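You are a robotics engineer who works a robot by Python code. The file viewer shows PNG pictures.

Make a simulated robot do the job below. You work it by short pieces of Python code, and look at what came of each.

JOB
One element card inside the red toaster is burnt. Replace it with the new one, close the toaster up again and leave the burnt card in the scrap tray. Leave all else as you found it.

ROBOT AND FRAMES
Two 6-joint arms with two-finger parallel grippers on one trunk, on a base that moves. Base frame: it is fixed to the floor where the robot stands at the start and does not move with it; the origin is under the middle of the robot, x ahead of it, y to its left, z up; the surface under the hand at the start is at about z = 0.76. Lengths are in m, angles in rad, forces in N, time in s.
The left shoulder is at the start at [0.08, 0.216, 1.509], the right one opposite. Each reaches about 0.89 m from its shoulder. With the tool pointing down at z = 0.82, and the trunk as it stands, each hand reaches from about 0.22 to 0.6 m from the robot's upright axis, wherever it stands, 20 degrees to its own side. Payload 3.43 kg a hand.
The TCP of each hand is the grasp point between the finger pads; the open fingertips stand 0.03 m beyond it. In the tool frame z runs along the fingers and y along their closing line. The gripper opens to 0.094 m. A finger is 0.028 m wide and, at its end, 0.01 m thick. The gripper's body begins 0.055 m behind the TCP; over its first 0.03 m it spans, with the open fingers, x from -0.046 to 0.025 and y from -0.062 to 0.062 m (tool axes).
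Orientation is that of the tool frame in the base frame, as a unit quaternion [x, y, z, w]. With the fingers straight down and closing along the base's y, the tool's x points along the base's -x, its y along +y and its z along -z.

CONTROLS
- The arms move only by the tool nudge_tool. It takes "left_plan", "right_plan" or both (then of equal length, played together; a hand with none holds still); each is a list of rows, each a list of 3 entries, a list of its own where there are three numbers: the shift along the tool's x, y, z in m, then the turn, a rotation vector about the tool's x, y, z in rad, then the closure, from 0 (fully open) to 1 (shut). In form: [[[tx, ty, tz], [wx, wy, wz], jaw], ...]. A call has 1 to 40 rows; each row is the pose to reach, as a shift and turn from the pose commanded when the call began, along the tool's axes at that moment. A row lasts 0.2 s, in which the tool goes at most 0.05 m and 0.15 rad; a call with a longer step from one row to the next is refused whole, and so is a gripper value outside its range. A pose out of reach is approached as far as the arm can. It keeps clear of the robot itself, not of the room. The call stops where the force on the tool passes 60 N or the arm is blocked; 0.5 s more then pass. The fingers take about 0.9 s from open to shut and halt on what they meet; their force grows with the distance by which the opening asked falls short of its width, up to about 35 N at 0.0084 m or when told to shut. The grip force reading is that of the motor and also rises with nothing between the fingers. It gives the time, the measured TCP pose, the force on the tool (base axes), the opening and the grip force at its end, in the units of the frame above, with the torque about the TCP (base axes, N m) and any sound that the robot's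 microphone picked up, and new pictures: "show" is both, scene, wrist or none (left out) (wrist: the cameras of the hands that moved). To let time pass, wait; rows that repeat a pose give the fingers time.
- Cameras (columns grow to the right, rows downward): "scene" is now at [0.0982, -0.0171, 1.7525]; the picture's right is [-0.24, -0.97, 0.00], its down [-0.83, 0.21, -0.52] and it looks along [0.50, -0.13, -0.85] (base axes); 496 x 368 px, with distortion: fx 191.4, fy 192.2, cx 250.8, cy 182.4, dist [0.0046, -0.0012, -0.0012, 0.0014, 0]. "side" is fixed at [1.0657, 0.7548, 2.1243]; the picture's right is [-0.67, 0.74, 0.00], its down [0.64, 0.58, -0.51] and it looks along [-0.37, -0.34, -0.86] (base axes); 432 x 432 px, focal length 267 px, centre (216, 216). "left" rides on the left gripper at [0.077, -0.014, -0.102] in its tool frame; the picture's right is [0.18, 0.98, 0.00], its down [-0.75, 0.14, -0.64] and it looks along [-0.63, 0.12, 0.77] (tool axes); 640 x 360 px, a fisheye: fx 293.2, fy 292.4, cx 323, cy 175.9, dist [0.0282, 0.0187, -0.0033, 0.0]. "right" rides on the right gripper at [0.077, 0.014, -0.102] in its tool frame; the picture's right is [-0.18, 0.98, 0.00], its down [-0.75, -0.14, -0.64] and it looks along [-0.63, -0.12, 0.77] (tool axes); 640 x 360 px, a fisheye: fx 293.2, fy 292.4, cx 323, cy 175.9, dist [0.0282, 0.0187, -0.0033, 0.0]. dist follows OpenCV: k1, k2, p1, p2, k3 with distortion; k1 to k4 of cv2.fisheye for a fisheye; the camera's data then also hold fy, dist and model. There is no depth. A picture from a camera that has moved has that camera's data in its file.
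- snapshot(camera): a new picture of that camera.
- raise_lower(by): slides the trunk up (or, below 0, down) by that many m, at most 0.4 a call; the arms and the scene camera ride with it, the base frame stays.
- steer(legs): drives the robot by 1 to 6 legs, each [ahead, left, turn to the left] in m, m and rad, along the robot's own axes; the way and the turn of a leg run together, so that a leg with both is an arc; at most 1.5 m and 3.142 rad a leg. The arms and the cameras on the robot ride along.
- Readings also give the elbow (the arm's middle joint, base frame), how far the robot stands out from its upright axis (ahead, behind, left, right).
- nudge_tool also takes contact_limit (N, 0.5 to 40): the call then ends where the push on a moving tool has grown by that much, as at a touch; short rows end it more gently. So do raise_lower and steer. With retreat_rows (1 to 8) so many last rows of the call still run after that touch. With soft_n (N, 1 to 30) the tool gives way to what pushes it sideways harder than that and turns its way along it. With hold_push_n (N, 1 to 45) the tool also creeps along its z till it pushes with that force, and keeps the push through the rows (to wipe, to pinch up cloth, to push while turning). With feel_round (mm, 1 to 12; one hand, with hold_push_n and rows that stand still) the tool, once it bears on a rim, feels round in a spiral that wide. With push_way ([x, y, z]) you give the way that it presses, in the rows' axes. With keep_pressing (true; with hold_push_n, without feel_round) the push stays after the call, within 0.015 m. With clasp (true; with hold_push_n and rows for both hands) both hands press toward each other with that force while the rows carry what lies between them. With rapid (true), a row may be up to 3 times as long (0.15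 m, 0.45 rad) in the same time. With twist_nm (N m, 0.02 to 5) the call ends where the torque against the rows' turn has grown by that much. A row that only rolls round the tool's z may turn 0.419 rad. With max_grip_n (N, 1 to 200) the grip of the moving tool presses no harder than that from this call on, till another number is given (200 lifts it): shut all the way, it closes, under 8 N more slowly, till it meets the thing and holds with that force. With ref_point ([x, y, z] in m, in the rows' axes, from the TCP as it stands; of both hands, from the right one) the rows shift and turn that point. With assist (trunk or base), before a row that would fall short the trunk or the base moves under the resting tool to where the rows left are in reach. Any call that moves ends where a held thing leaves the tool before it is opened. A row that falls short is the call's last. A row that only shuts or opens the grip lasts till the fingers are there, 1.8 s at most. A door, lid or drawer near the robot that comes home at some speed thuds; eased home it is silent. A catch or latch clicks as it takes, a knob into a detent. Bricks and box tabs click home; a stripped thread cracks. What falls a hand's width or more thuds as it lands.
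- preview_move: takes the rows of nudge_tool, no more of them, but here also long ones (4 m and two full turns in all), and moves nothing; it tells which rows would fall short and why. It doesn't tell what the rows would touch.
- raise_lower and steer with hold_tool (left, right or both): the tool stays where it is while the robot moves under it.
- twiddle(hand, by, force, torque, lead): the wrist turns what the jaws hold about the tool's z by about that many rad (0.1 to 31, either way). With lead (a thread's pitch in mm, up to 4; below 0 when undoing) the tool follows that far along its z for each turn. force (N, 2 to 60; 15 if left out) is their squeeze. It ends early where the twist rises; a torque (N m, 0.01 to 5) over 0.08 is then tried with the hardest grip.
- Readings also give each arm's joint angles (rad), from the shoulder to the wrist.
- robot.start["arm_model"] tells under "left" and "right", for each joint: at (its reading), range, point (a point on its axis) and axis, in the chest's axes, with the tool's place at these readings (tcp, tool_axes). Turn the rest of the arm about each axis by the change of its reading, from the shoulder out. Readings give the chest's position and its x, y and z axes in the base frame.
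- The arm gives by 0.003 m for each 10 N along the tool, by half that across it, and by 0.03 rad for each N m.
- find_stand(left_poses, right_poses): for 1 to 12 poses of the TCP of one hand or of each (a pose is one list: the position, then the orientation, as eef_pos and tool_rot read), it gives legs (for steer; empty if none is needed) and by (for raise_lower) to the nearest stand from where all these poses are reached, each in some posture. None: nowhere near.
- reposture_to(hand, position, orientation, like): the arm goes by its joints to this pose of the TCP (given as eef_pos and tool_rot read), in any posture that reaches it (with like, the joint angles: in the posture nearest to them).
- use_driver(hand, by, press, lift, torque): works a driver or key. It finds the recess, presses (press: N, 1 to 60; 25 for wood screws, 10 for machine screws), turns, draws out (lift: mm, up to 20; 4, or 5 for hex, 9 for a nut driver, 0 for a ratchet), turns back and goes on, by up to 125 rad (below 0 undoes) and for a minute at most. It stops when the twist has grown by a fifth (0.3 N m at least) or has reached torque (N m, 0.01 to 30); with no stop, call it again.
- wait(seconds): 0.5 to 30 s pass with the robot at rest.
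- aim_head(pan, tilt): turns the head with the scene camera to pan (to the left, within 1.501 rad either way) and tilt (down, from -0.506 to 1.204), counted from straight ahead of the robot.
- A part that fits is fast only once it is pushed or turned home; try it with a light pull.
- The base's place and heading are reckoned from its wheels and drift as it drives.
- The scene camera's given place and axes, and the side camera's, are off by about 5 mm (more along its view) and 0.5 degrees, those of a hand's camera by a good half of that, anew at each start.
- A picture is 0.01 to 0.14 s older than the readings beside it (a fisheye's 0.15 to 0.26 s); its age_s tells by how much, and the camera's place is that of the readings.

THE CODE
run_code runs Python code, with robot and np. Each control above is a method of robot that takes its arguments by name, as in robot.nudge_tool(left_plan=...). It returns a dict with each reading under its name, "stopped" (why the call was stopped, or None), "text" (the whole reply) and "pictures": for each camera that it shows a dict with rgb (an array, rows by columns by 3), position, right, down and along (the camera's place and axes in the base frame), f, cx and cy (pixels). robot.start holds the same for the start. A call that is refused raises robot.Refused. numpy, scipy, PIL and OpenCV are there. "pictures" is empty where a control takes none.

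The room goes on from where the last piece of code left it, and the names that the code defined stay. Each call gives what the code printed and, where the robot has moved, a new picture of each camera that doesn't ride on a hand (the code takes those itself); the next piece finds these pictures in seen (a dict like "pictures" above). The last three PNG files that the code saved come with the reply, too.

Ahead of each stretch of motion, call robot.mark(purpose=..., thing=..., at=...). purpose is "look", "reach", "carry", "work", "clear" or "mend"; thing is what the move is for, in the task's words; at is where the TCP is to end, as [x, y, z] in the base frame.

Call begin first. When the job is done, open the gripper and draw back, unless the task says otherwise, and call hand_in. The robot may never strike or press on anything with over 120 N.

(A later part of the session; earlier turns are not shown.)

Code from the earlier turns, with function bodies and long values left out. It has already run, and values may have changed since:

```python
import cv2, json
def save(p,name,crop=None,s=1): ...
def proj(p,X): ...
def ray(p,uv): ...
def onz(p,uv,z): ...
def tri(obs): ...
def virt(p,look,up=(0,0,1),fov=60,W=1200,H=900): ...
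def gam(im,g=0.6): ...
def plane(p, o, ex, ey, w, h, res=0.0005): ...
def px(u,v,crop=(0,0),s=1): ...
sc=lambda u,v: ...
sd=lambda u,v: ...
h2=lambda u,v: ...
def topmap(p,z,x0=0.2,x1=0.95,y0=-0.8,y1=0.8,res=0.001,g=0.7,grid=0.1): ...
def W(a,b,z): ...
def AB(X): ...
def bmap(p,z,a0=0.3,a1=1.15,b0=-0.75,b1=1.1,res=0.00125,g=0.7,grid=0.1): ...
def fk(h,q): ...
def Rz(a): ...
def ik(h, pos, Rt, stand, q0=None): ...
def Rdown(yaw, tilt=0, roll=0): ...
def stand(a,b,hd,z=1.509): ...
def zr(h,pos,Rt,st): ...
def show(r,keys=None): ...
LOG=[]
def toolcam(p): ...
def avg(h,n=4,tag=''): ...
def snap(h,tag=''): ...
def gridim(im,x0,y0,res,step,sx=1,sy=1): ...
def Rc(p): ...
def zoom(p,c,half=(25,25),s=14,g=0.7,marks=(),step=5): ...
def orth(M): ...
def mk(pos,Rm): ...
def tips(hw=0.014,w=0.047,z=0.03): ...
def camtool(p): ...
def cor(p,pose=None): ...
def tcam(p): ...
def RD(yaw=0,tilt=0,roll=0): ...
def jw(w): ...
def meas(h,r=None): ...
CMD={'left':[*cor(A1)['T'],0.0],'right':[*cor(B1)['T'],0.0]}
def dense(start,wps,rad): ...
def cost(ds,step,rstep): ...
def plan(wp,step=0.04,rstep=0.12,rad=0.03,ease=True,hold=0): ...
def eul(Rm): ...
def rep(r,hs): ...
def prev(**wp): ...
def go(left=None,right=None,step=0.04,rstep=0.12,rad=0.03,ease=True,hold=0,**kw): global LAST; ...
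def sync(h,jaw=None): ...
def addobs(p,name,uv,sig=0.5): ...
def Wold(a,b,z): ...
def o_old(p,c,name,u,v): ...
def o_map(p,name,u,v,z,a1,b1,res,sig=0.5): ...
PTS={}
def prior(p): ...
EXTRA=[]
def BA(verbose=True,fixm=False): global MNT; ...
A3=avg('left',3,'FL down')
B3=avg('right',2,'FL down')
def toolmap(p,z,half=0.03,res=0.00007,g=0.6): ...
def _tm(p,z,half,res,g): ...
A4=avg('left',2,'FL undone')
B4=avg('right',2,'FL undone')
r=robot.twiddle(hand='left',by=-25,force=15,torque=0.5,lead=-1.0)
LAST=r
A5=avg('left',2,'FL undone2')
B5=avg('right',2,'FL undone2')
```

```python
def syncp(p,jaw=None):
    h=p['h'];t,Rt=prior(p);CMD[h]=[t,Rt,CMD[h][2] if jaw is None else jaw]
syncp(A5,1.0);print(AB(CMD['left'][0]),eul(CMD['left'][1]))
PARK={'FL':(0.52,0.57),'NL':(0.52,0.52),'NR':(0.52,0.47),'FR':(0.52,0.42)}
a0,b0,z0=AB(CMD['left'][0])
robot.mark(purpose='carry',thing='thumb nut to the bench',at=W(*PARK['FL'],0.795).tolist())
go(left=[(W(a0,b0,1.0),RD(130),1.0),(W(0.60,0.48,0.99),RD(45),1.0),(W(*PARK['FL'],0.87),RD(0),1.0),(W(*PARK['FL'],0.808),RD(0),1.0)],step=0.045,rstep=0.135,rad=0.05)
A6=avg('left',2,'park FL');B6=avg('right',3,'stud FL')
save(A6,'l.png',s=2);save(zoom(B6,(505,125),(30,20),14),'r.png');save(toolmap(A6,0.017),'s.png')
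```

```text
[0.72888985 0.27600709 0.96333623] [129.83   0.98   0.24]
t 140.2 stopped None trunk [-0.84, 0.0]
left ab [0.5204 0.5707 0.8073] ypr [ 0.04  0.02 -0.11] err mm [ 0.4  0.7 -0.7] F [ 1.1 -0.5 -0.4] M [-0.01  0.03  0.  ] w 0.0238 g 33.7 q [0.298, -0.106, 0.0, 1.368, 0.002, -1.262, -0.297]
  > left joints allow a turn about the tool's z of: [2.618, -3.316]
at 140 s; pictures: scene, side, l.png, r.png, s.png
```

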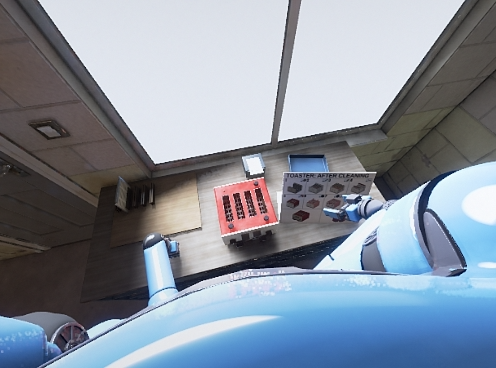

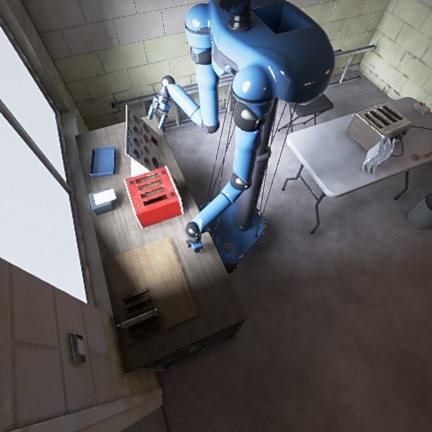

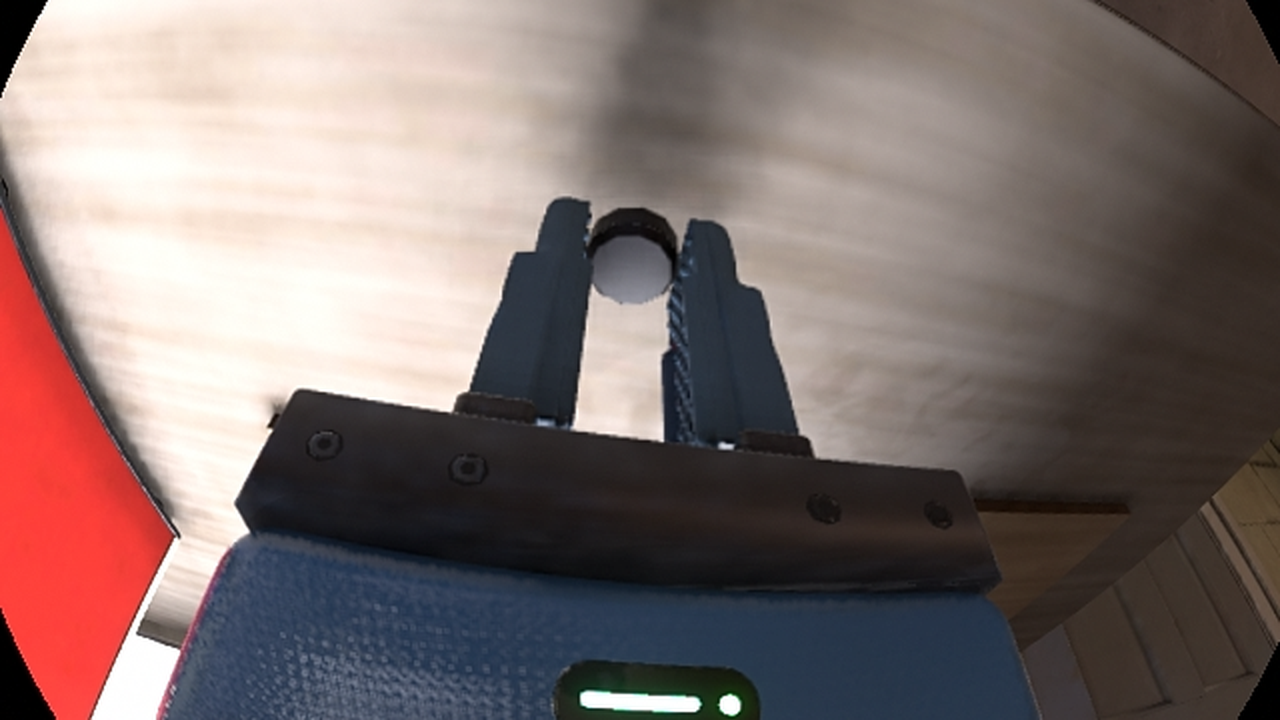

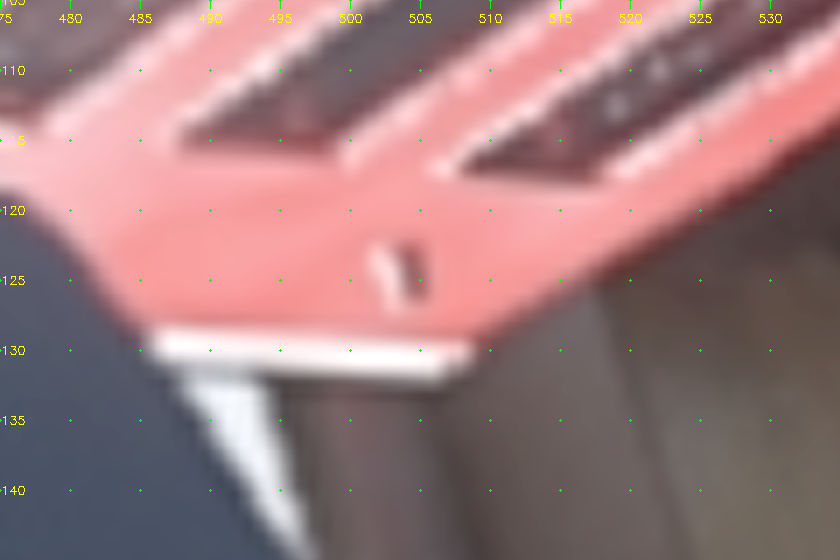

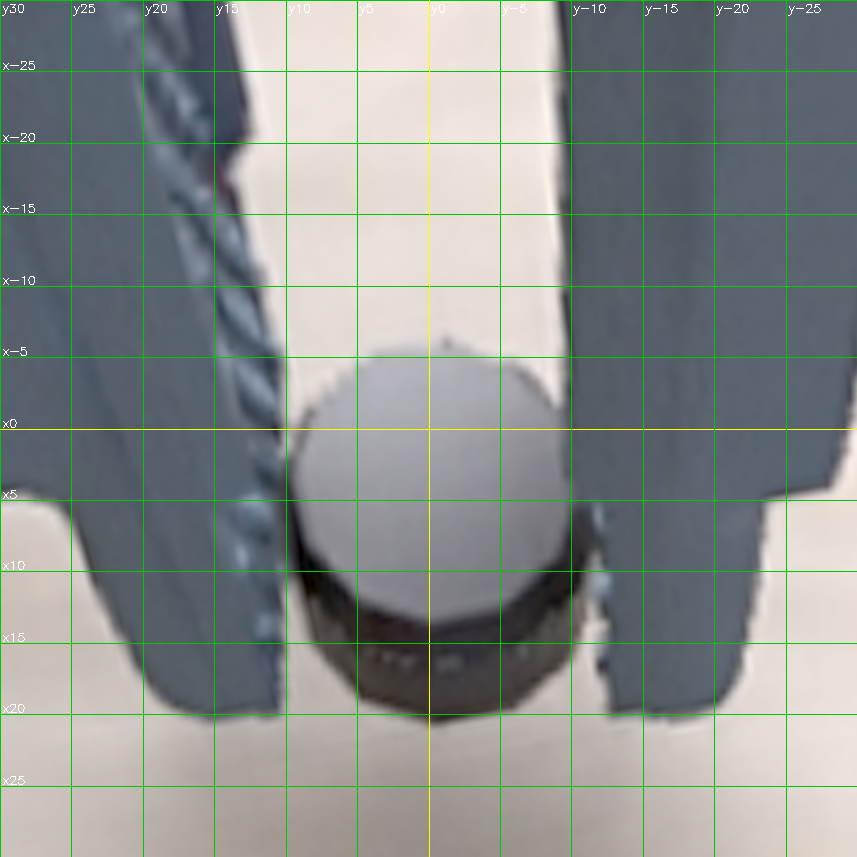

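```python
go(left=[(W(*PARK['FL'],0.789),RD(0),1.0)],step=0.002,ease=False,contact_limit=3)
A7=avg('left',2,'park FL down')
save(toolmap(A7,0.017),'s.png')
```

```text
t 142.3 stopped stopped in row 8 (left hand): the force on the tool changed by as much as was asked; the commanded pose now lies on the row's line, as far along as the tool got trunk [-0.84, 0.0]
left ab [0.5206 0.5689 0.7959] ypr [ 0.04  0.02 -0.11] err mm [ 0.6 -1.1  6.9] F [-0.6  0.3  1.6] M [-0.   -0.01 -0.01] w 0.0238 g 33.9 q [0.297, -0.089, 0.0, 1.314, 0.002, -1.225, -0.295]
  > left joints allow a turn about the tool's z of: [2.618, -3.316]
  > stopped in row 8 (left hand): the force on the tool changed by as much as was asked; the commanded pose now lies on the row's line, as far along as the tool got
at 142 s; pictures: scene, side, s.png
```

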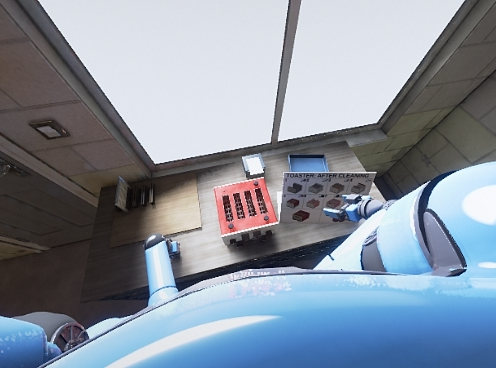

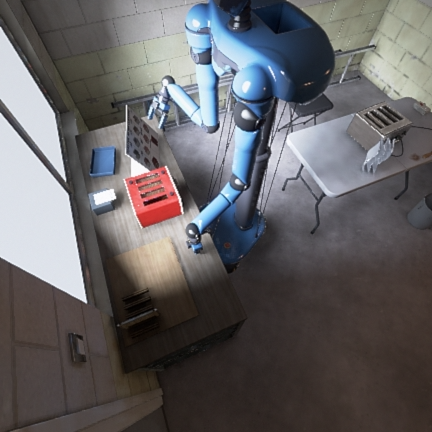

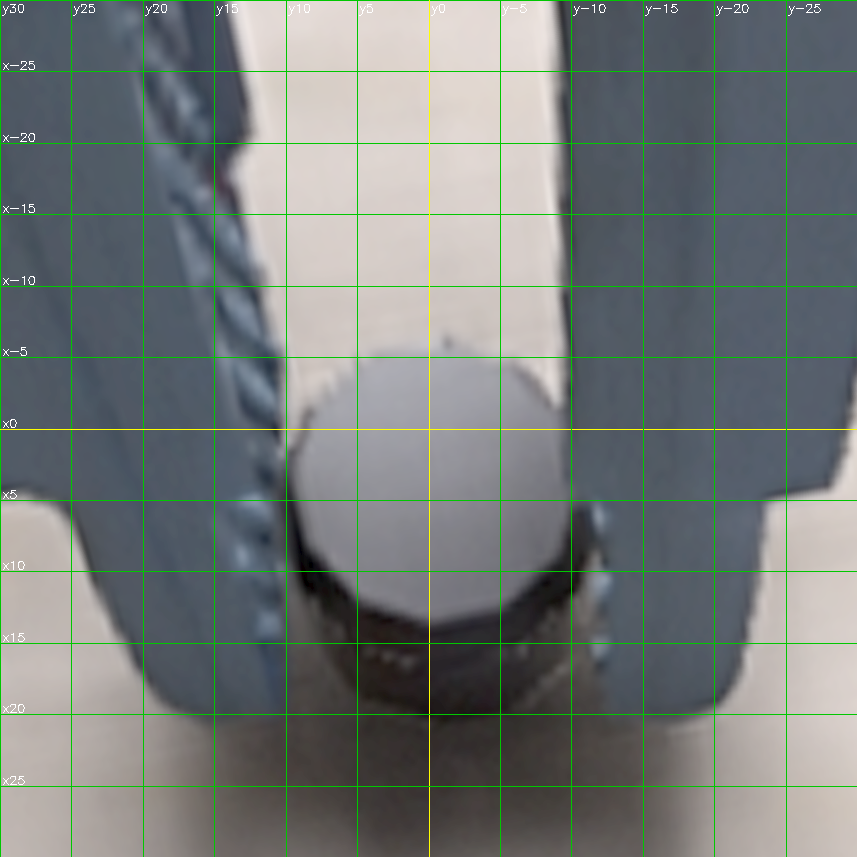

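```python
def zsync(h='left'):
    # after a contact stop on a vertical line: keep a,b and orientation, take z from readings
    p=snap(h,'z');LOG.pop();z=prior(p)[0][2];CMD[h][0]=np.array([*CMD[h][0][:2],z]);return z
print(zsync())
robot.mark(purpose='clear',thing='thumb nut on the bench',at=W(*PARK['FL'],0.86).tolist())
go(left=[(CMD['left'][0],RD(0),jw(0.036))],ease=False,step=1) if False else None
def grip(h,j,**kw):
    global LAST
    r=robot.nudge_tool(**{h+'_plan':[[[0,0,0],[0,0,0],float(j)]]},**kw);LAST=r;CMD[h][2]=float(j);rep(r,[h]);return r
grip('left',jw(0.038))
A8=avg('left',2,'park FL open')
save(np.hstack([toolmap(A8,0.017),toolmap(A8,0.0195)]),'s.png')
for h_,p in(('A4',A4),('A5',A5)): print(h_,AB(prior(p)[0]),eul(prior(p)[1]))
save(bmap(cor(A5),0.9186,0.50,0.78,0.06,0.34,res=0.0002,g=0.9,grid=0.02),'l.png')
save(bmap(cor(A4),0.935,0.50,0.78,0.06,0.34,res=0.0002,g=0.9,grid=0.02),'r.png')
```

```text
0.7966472742616363
t 143.2 stopped None trunk [-0.84, 0.0]
left ab [0.518  0.5703 0.7969] ypr [ 0.18 -0.06 -0.25] err mm [-2.   0.3  0.3] F [-0.2 -0.2  0.1] M [-0.01 -0.02  0.01] w 0.0378 g 0.0 q [0.298, -0.093, 0.0, 1.314, 0.003, -1.223, -0.297]
  > left joints allow a turn about the tool's z of: [2.618, -3.316]
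A4 [0.72913833 0.27501273 0.95503448] [129.44   0.74  -0.43]
A5 [0.72888985 0.27600709 0.96333623] [129.83   0.98   0.24]
at 143 s; pictures: scene, side, s.png, l.png, r.png
```

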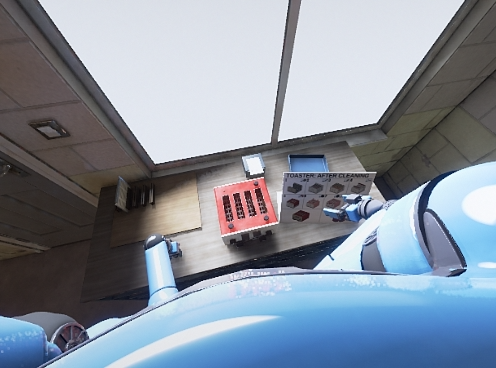

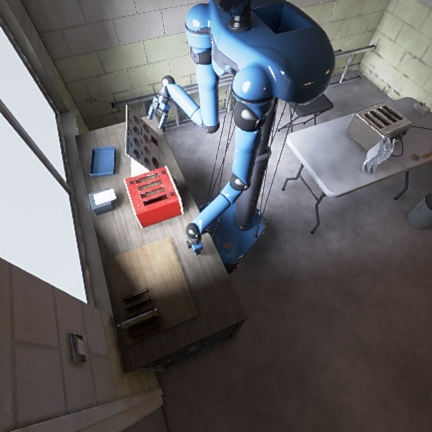

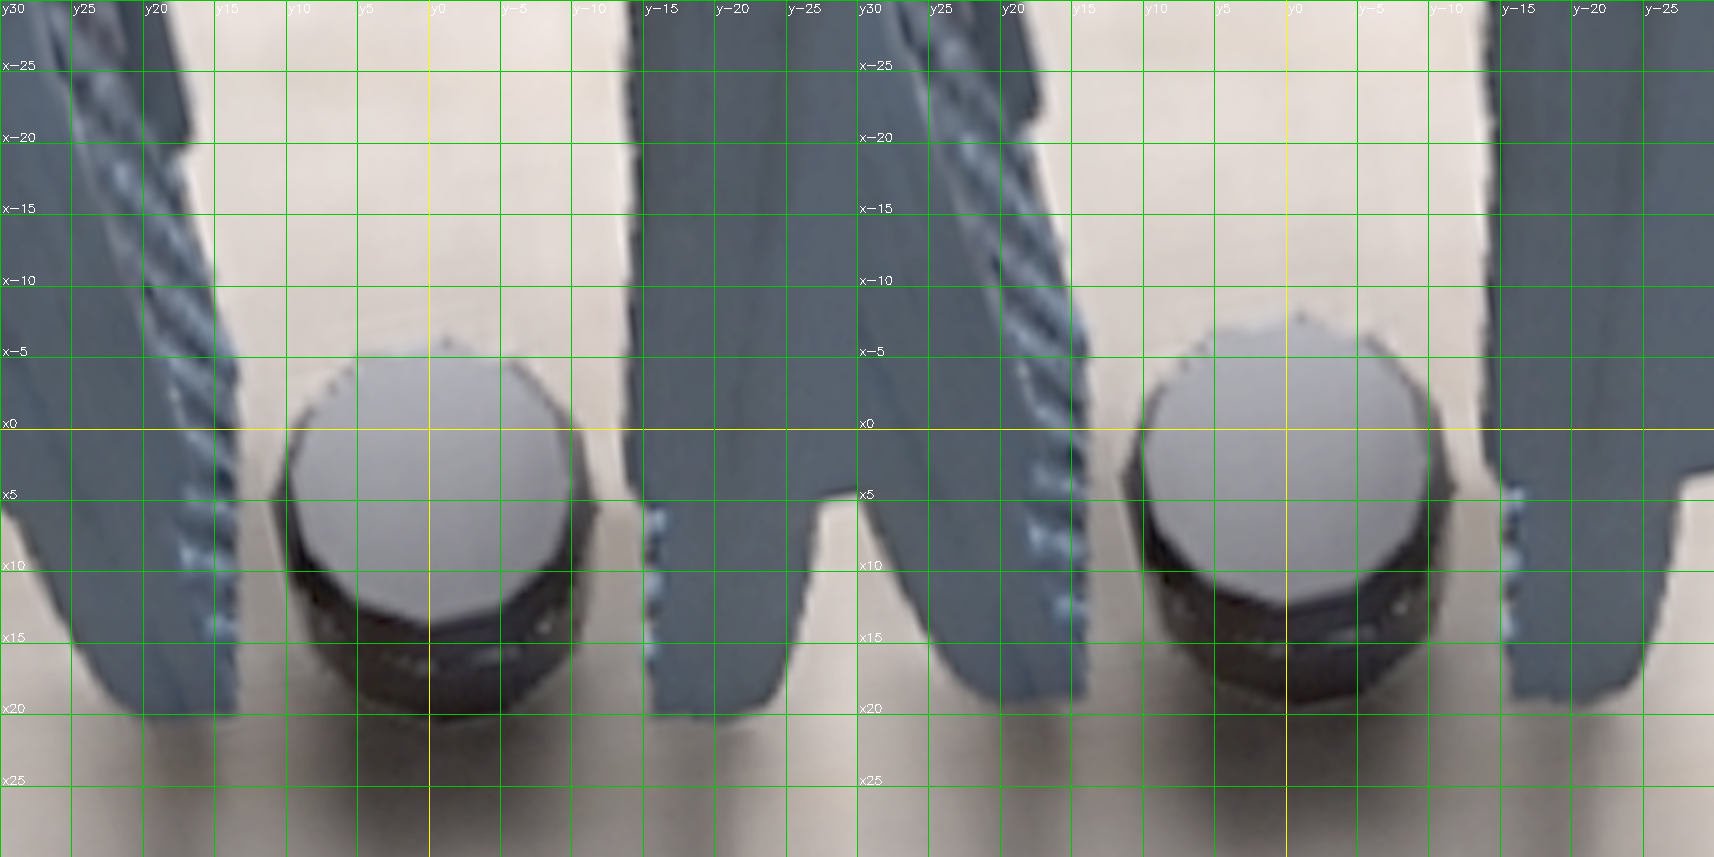

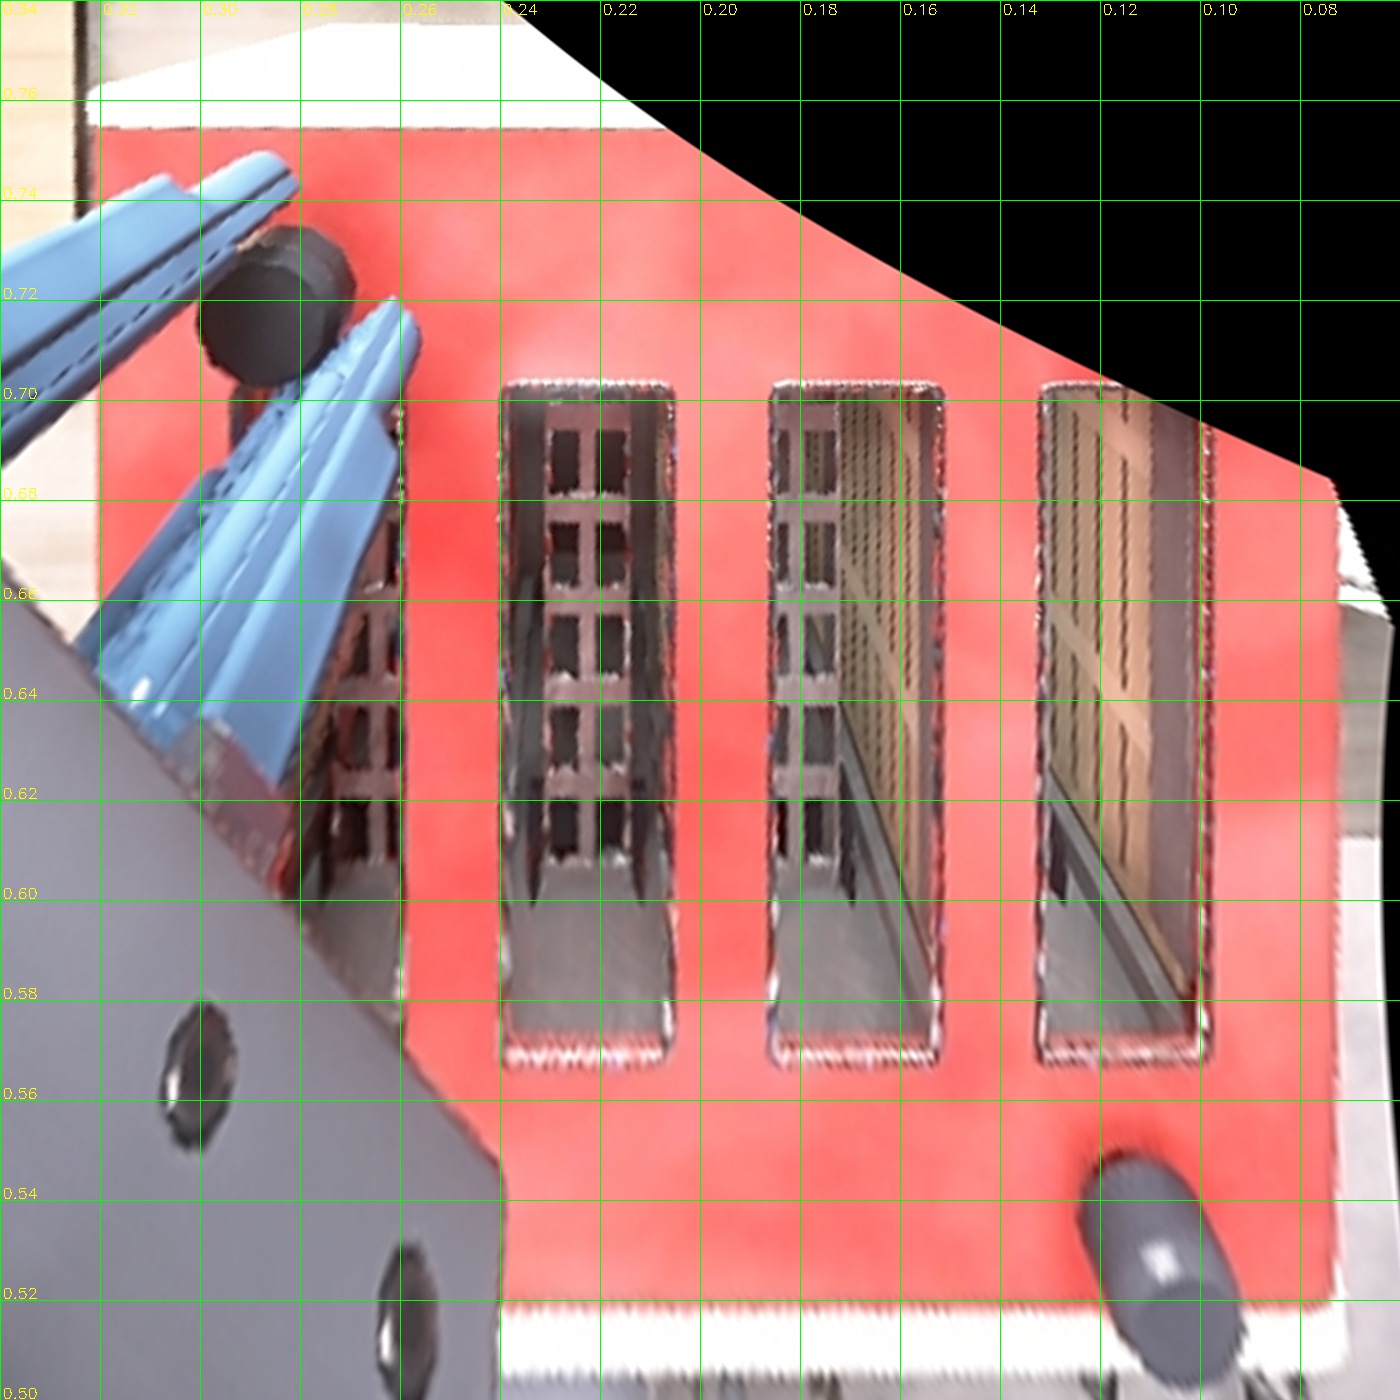

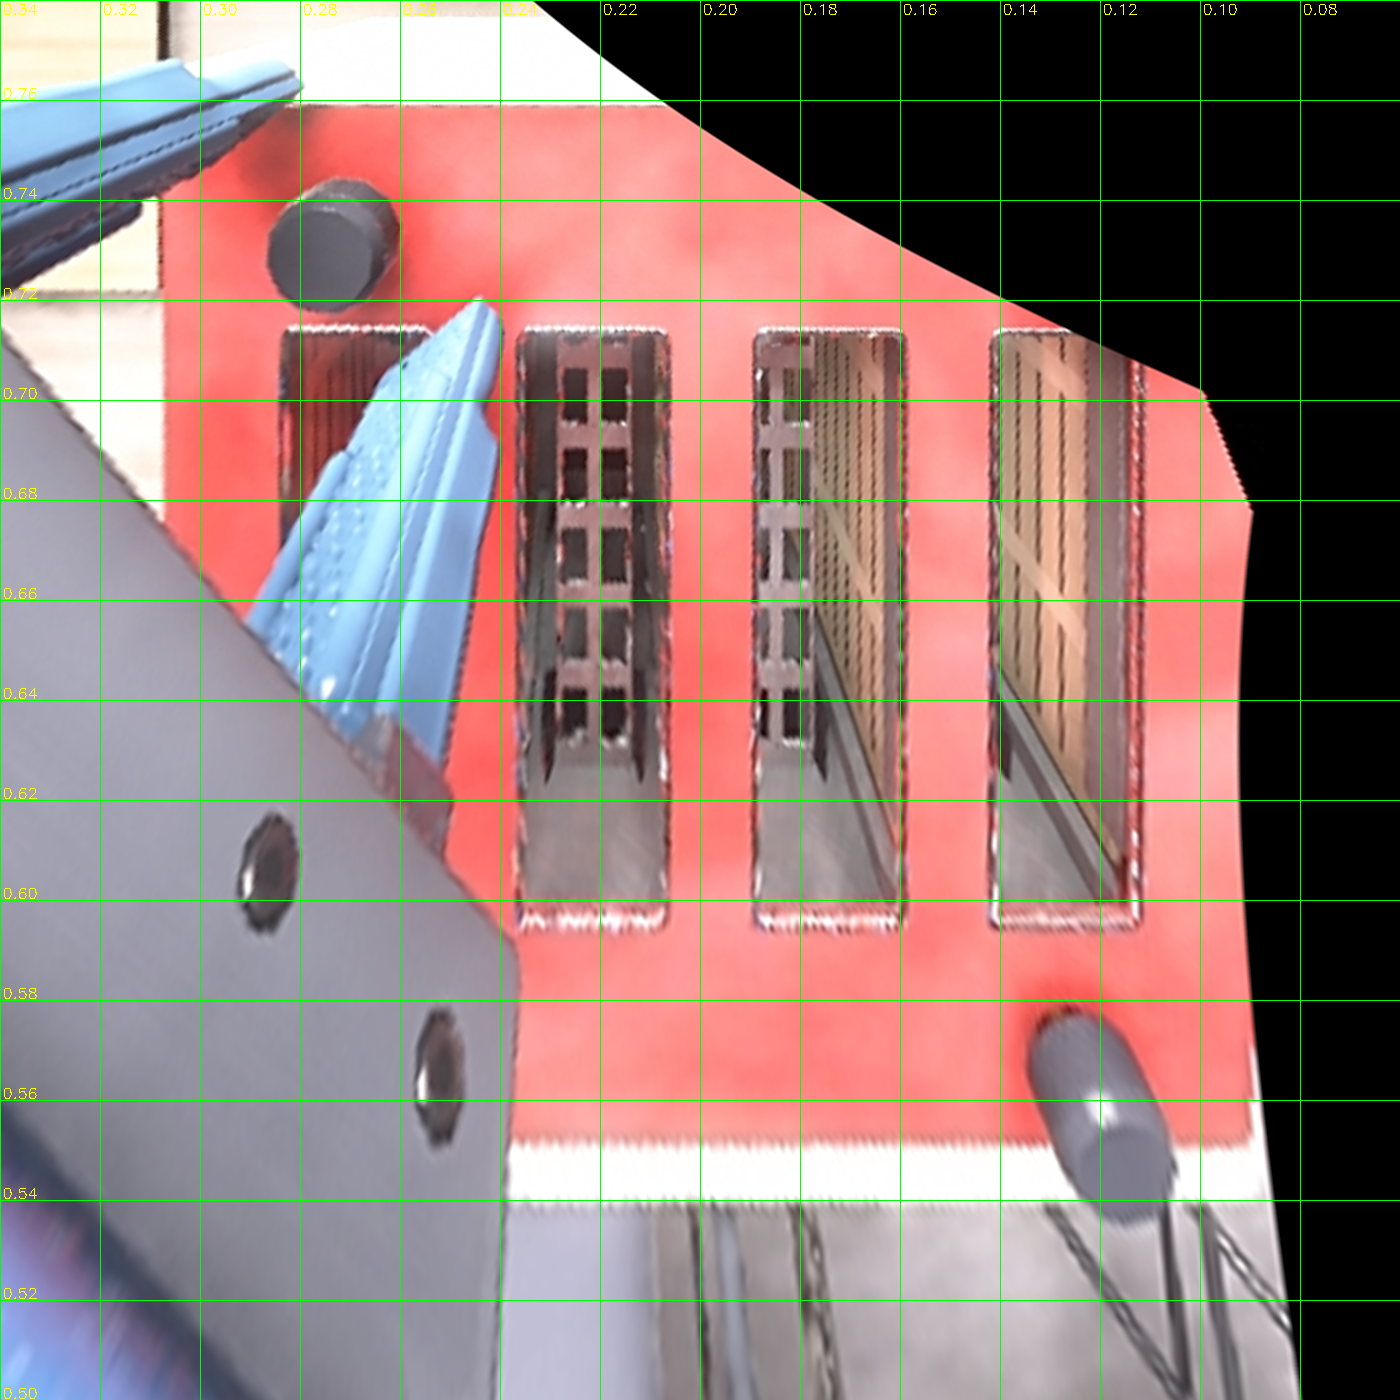

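```python
for n,u,v in[('s2f',588,381),('s3f',856,381),('s2n',586,1066),('s3n',855,1066),('s4n',1124,1066),('NR',1190,1338)]: o_map(A5,n,u,v,0.9186,0.78,0.34,0.0002,0.7)
for n,u,v in[('s2f',595,326),('s3f',830,327),('s2n',592,932),('s3n',829,932),('s4n',1067,932),('NR',1122,1172)]: o_map(A4,n,u,v,0.935,0.78,0.34,0.0002,0.7)
addobs(A3,'FL',proj(tcam(A3),(0.0,0.0002,0.017))[0])
addobs(A3,'s1f',proj(tcam(A3),(0.0249,0.0,0.030))[0])
EXTRA.append(lambda P:[(P['s%dn'%i][2]-P['s1f'][2])/0.0003 for i in(2,3,4)])
BA()
NUTP={'FL':dict(cmd=AB(CMD['left'][0]),pic=A8)}
robot.mark(purpose='reach',thing='near left thumb nut of the toaster cover',at=W(0.544,0.275,0.952).tolist())
nl=AB(PTS['NL']);nl[0]=AB(PTS['NR'])[0];nl[1]=AB(PTS['FL'])[1]
go(left=[(W(*PARK['FL'],0.85),RD(0),jw(0.038)),(W(0.53,0.46,0.995),RD(-10),jw(0.038)),(W(nl[0],nl[1],0.995),RD(-25),jw(0.038)),(W(nl[0],nl[1],0.982),RD(-25),jw(0.038))],step=0.045,rad=0.05,hold=1)
A9=avg('left',3,'NL hover')
save(A9,'l.png',s=2);save(toolmap(A9,0.982-PTS['NL'][2]),'s.png');save(bmap(cor(A9),0.9186,0.50,0.78,0.06,0.34,res=0.0002,g=0.9,grid=0.02),'r.png')
```

```text
mount [ 0.5  3.2 -0.2 -2.9  2.1 -5.2 -0.2 -5.7 -3.2 12.2 -2.4 -0.1 -2.8 -0.4] rms 0.3
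FL [0.7286 0.2752 0.935 ] [0.6 0.4 0.8]
FR [0.7291 0.114  0.935 ] [0.7 1.2 0.8]
NL [0.5444 0.2761 0.935 ] [2.4 2.3 0.8]
NR [0.5438 0.1137 0.9349] [1.2 0.8 0.7]
s1f [0.7048 0.2753 0.919 ] [0.4 0.4 0.6]
s2f [0.7049 0.2211 0.9189] [0.4 0.4 0.6]
s2n [0.5675 0.2213 0.919 ] [1.3 0.9 0.7]
s3f [0.7049 0.1674 0.9189] [0.5 0.5 0.6]
s3n [0.5674 0.1674 0.919 ] [1.5 0.7 0.7]
s4f [0.7051 0.1136 0.919 ] [0.7 0.9 0.7]
s4n [0.5674 0.1132 0.919 ] [1.7 0.8 0.7]
t 145.9 stopped None trunk [-0.84, 0.0]
left ab [0.5448 0.2753 0.981 ] ypr [-25.16   0.26   0.25] err mm [ 0.9  0.1 -1. ] F [-0.4  0.1  0.5] M [-0.01 -0.03  0.01] w 0.0378 g 0.0 q [-0.611, 0.033, 0.0, 1.777, -0.003, -1.808, 0.173]
  > left joints allow a turn about the tool's z of: [3.142, -2.793]
at 146 s; pictures: scene, side, l.png, s.png, r.png
```

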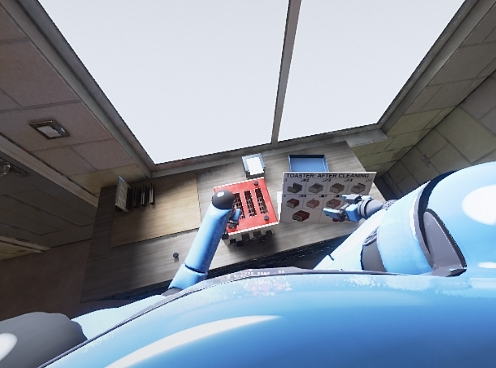

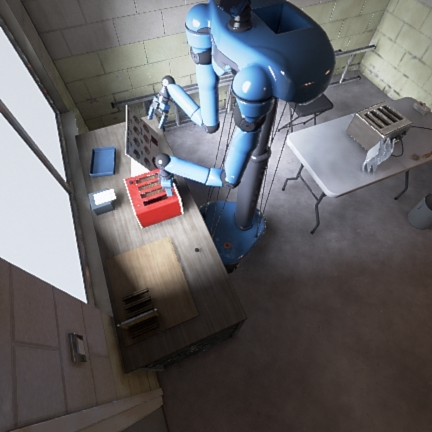

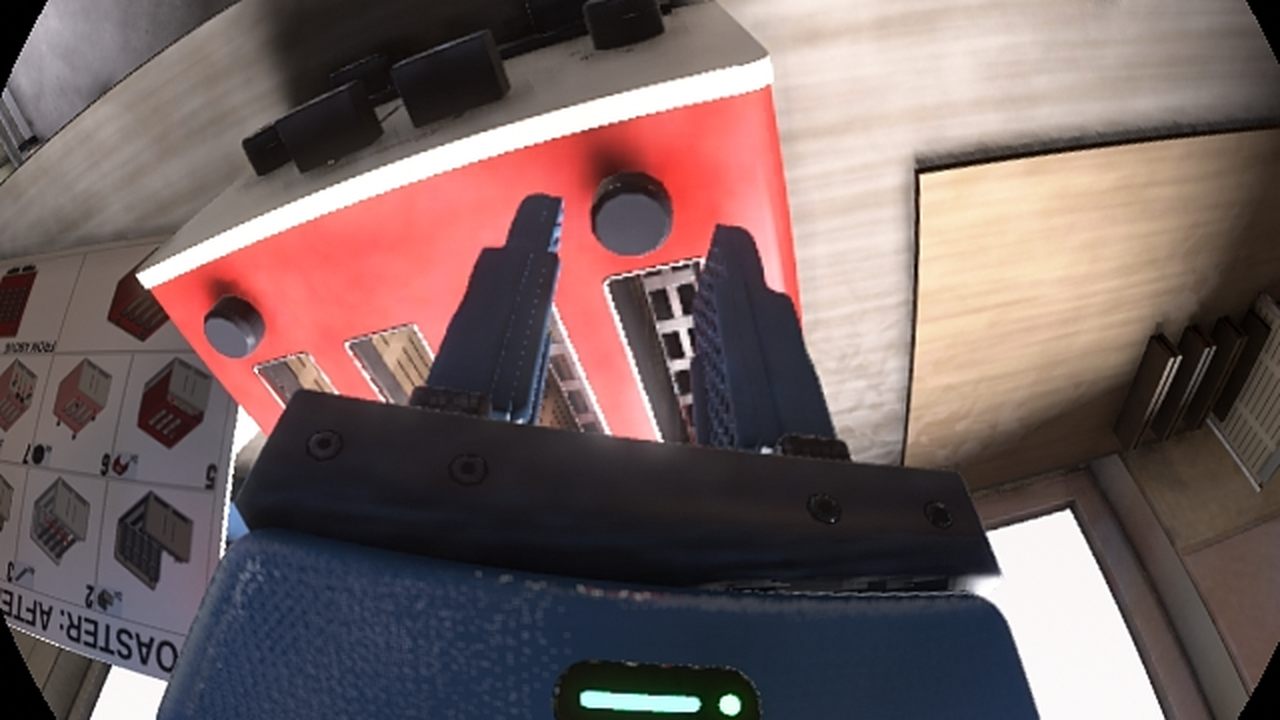

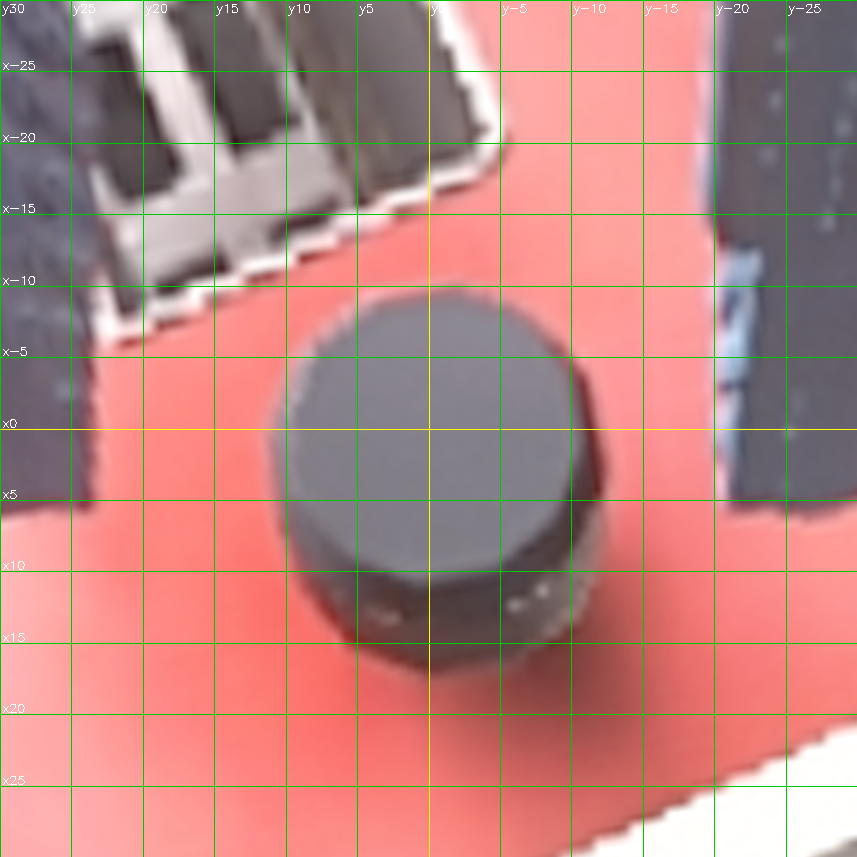

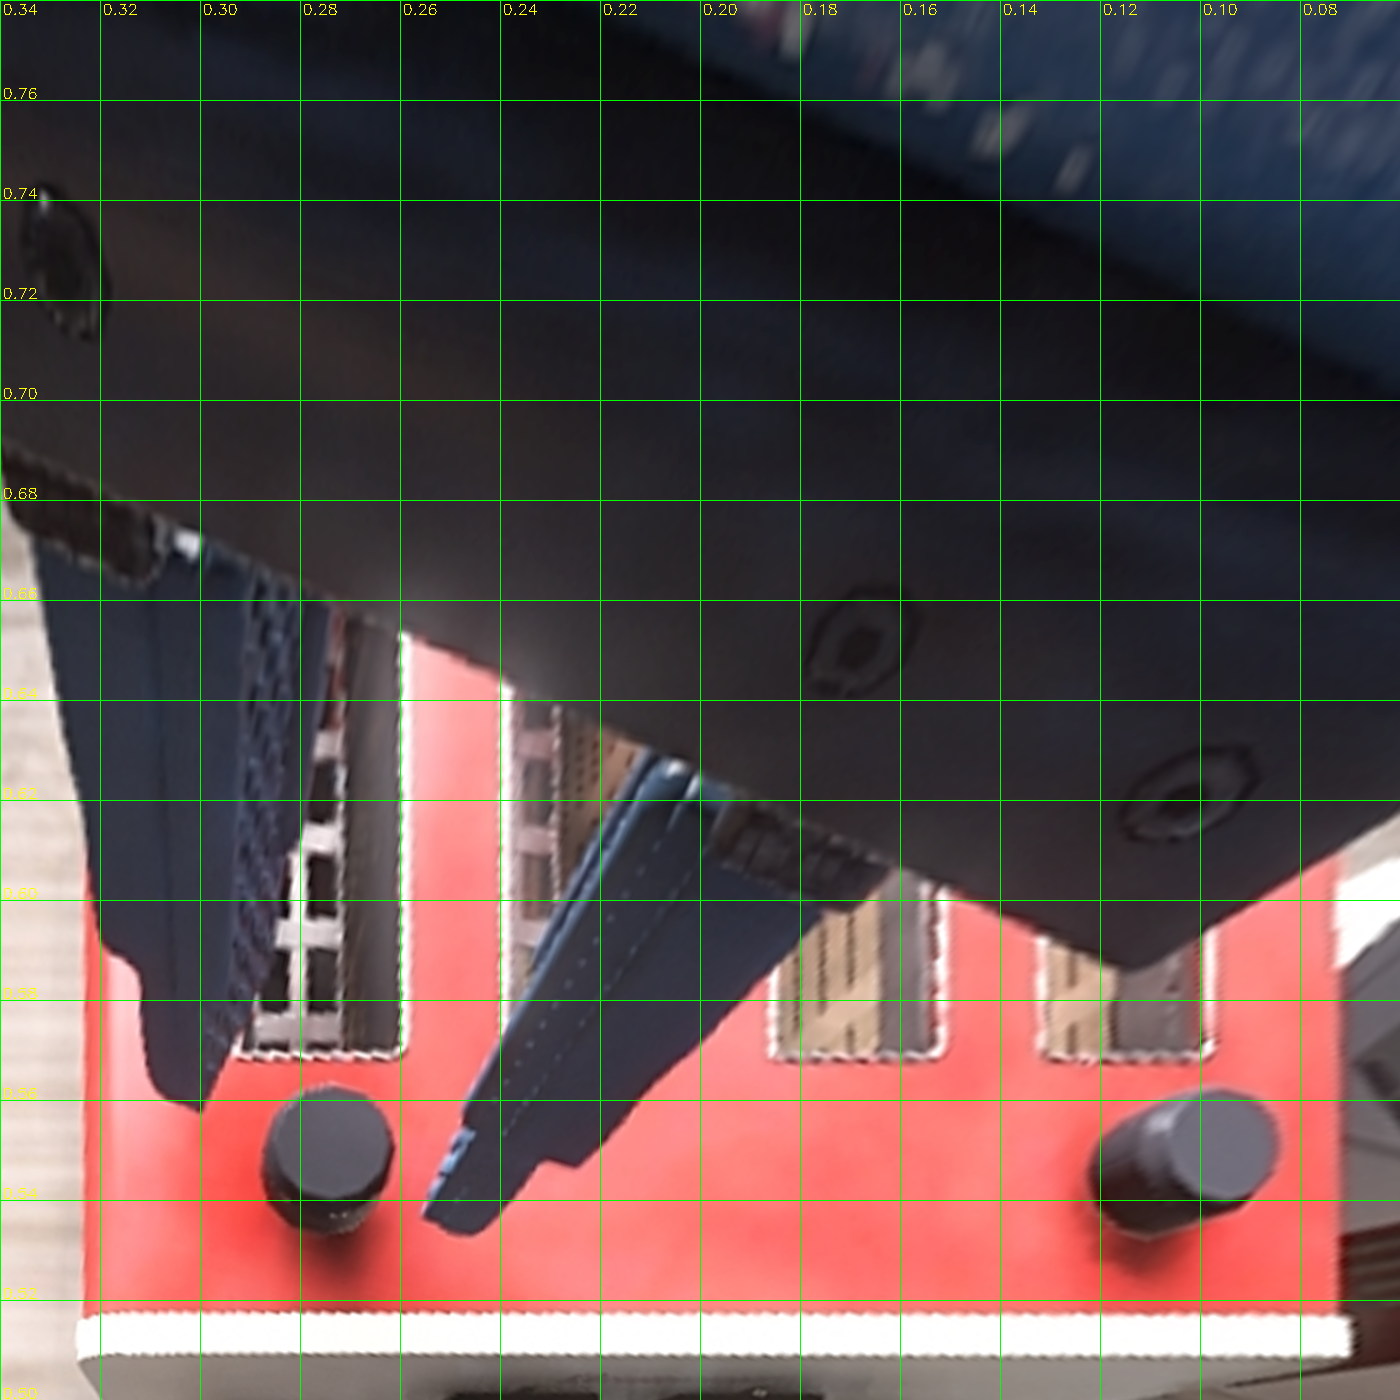

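```python
addobs(A9,'NL',proj(tcam(A9),(0.0005,-0.0004,0.047))[0])
for n,u,v in[('NR',1222,1145),('s3n',857,1061),('s4n',1127,1064)]: o_map(A9,n,u,v,0.9186,0.78,0.34,0.0002,0.6)
BA(verbose=['N','F'])
p0,R0,_=CMD['left']
tgt=p0+R0@np.array([0.0005,-0.0004,0])+np.array([0,0,-0.0305])
print(AB(tgt))
go(left=[(tgt,R0,jw(0.032))],step=0.02,hold=1)
A10=avg('left',2,'NL down');save(toolmap(A10,0.0165),'l.png')
def undo(tag):
    global LAST
    for i in range(3):
        r=robot.twiddle(hand='left',by=-31,force=15,torque=0.5,lead=-1.0);LAST=r;rep(r,['left'])
        if r['stopped']: break
    p=avg('left',2,tag+' off');return p
F=np.array(LAST['left_ft_force'])
if np.linalg.norm(F)<3:
    robot.mark(purpose='work',thing='near left thumb nut of the toaster cover',at=(tgt+[0,0,0.01]).tolist())
    A11=undo('NL');save(toolmap(A11,0.0165),'s.png');save(A11,'r.png',s=2)
```

```text
mount [ 0.6  3.6 -0.2 -1.3  1.5 -4.1 -0.2 -5.8 -3.2 12.1 -2.2  0.6 -3.1 -0.4] rms 0.3
FL [0.7287 0.2753 0.9346] [0.5 0.4 0.7]
FR [0.7292 0.1135 0.9346] [0.6 1.  0.7]
NL [0.5438 0.2757 0.9346] [0.6 0.6 0.7]
NR [0.5435 0.1139 0.9345] [0.7 0.7 0.6]
[0.54321518 0.27503347 0.9515    ]
t 147.0 stopped None trunk [-0.84, 0.0]
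left ab [0.5432 0.2752 0.9509] ypr [-24.95  -0.     0.  ] err mm [-0.   0.1 -0.6] F [-0.1  0.5 -0.2] M [ 0.04 -0.02  0.  ] w 0.0321 g 0.0 q [-0.609, 0.028, 0.0, 1.686, 0.002, -1.714, 0.173]
  > left joints allow a turn about the tool's z of: [3.142, -2.793]
t 219.8 stopped None trunk [-0.84, 0.0]
left ab [0.5429 0.2757 0.9545] ypr [115.    -0.    -0.49] err mm [-0.3  0.6  3. ] F [-0.2 -0.1 -0.2] M [-0.03 -0.   -0.03] w 0.0377 g 0.0 q [-0.616, 0.024, 0.0, 1.7, -0.009, -1.721, 2.623]
  > fingers rolled: -18.151
  > strokes: 7
t 262.2 stopped it has come off its thread and is still held trunk [-0.84, 0.0]
left ab [0.5419 0.2755 0.9596] ypr [115.65  -0.    -0.32] err mm [-1.3  0.5  8.1] F [ 0.5  0.2 -0.9] M [-0.    0.01 -0.05] w 0.0234 g 12.8 q [-0.613, 0.026, 0.0, 1.719, -0.003, -1.744, 2.628]
  > fingers rolled: -9.425
  > strokes: 4
  > stopped: it has come off its thread and is still held
at 262 s; pictures: scene, side, l.png, s.png, r.png
```

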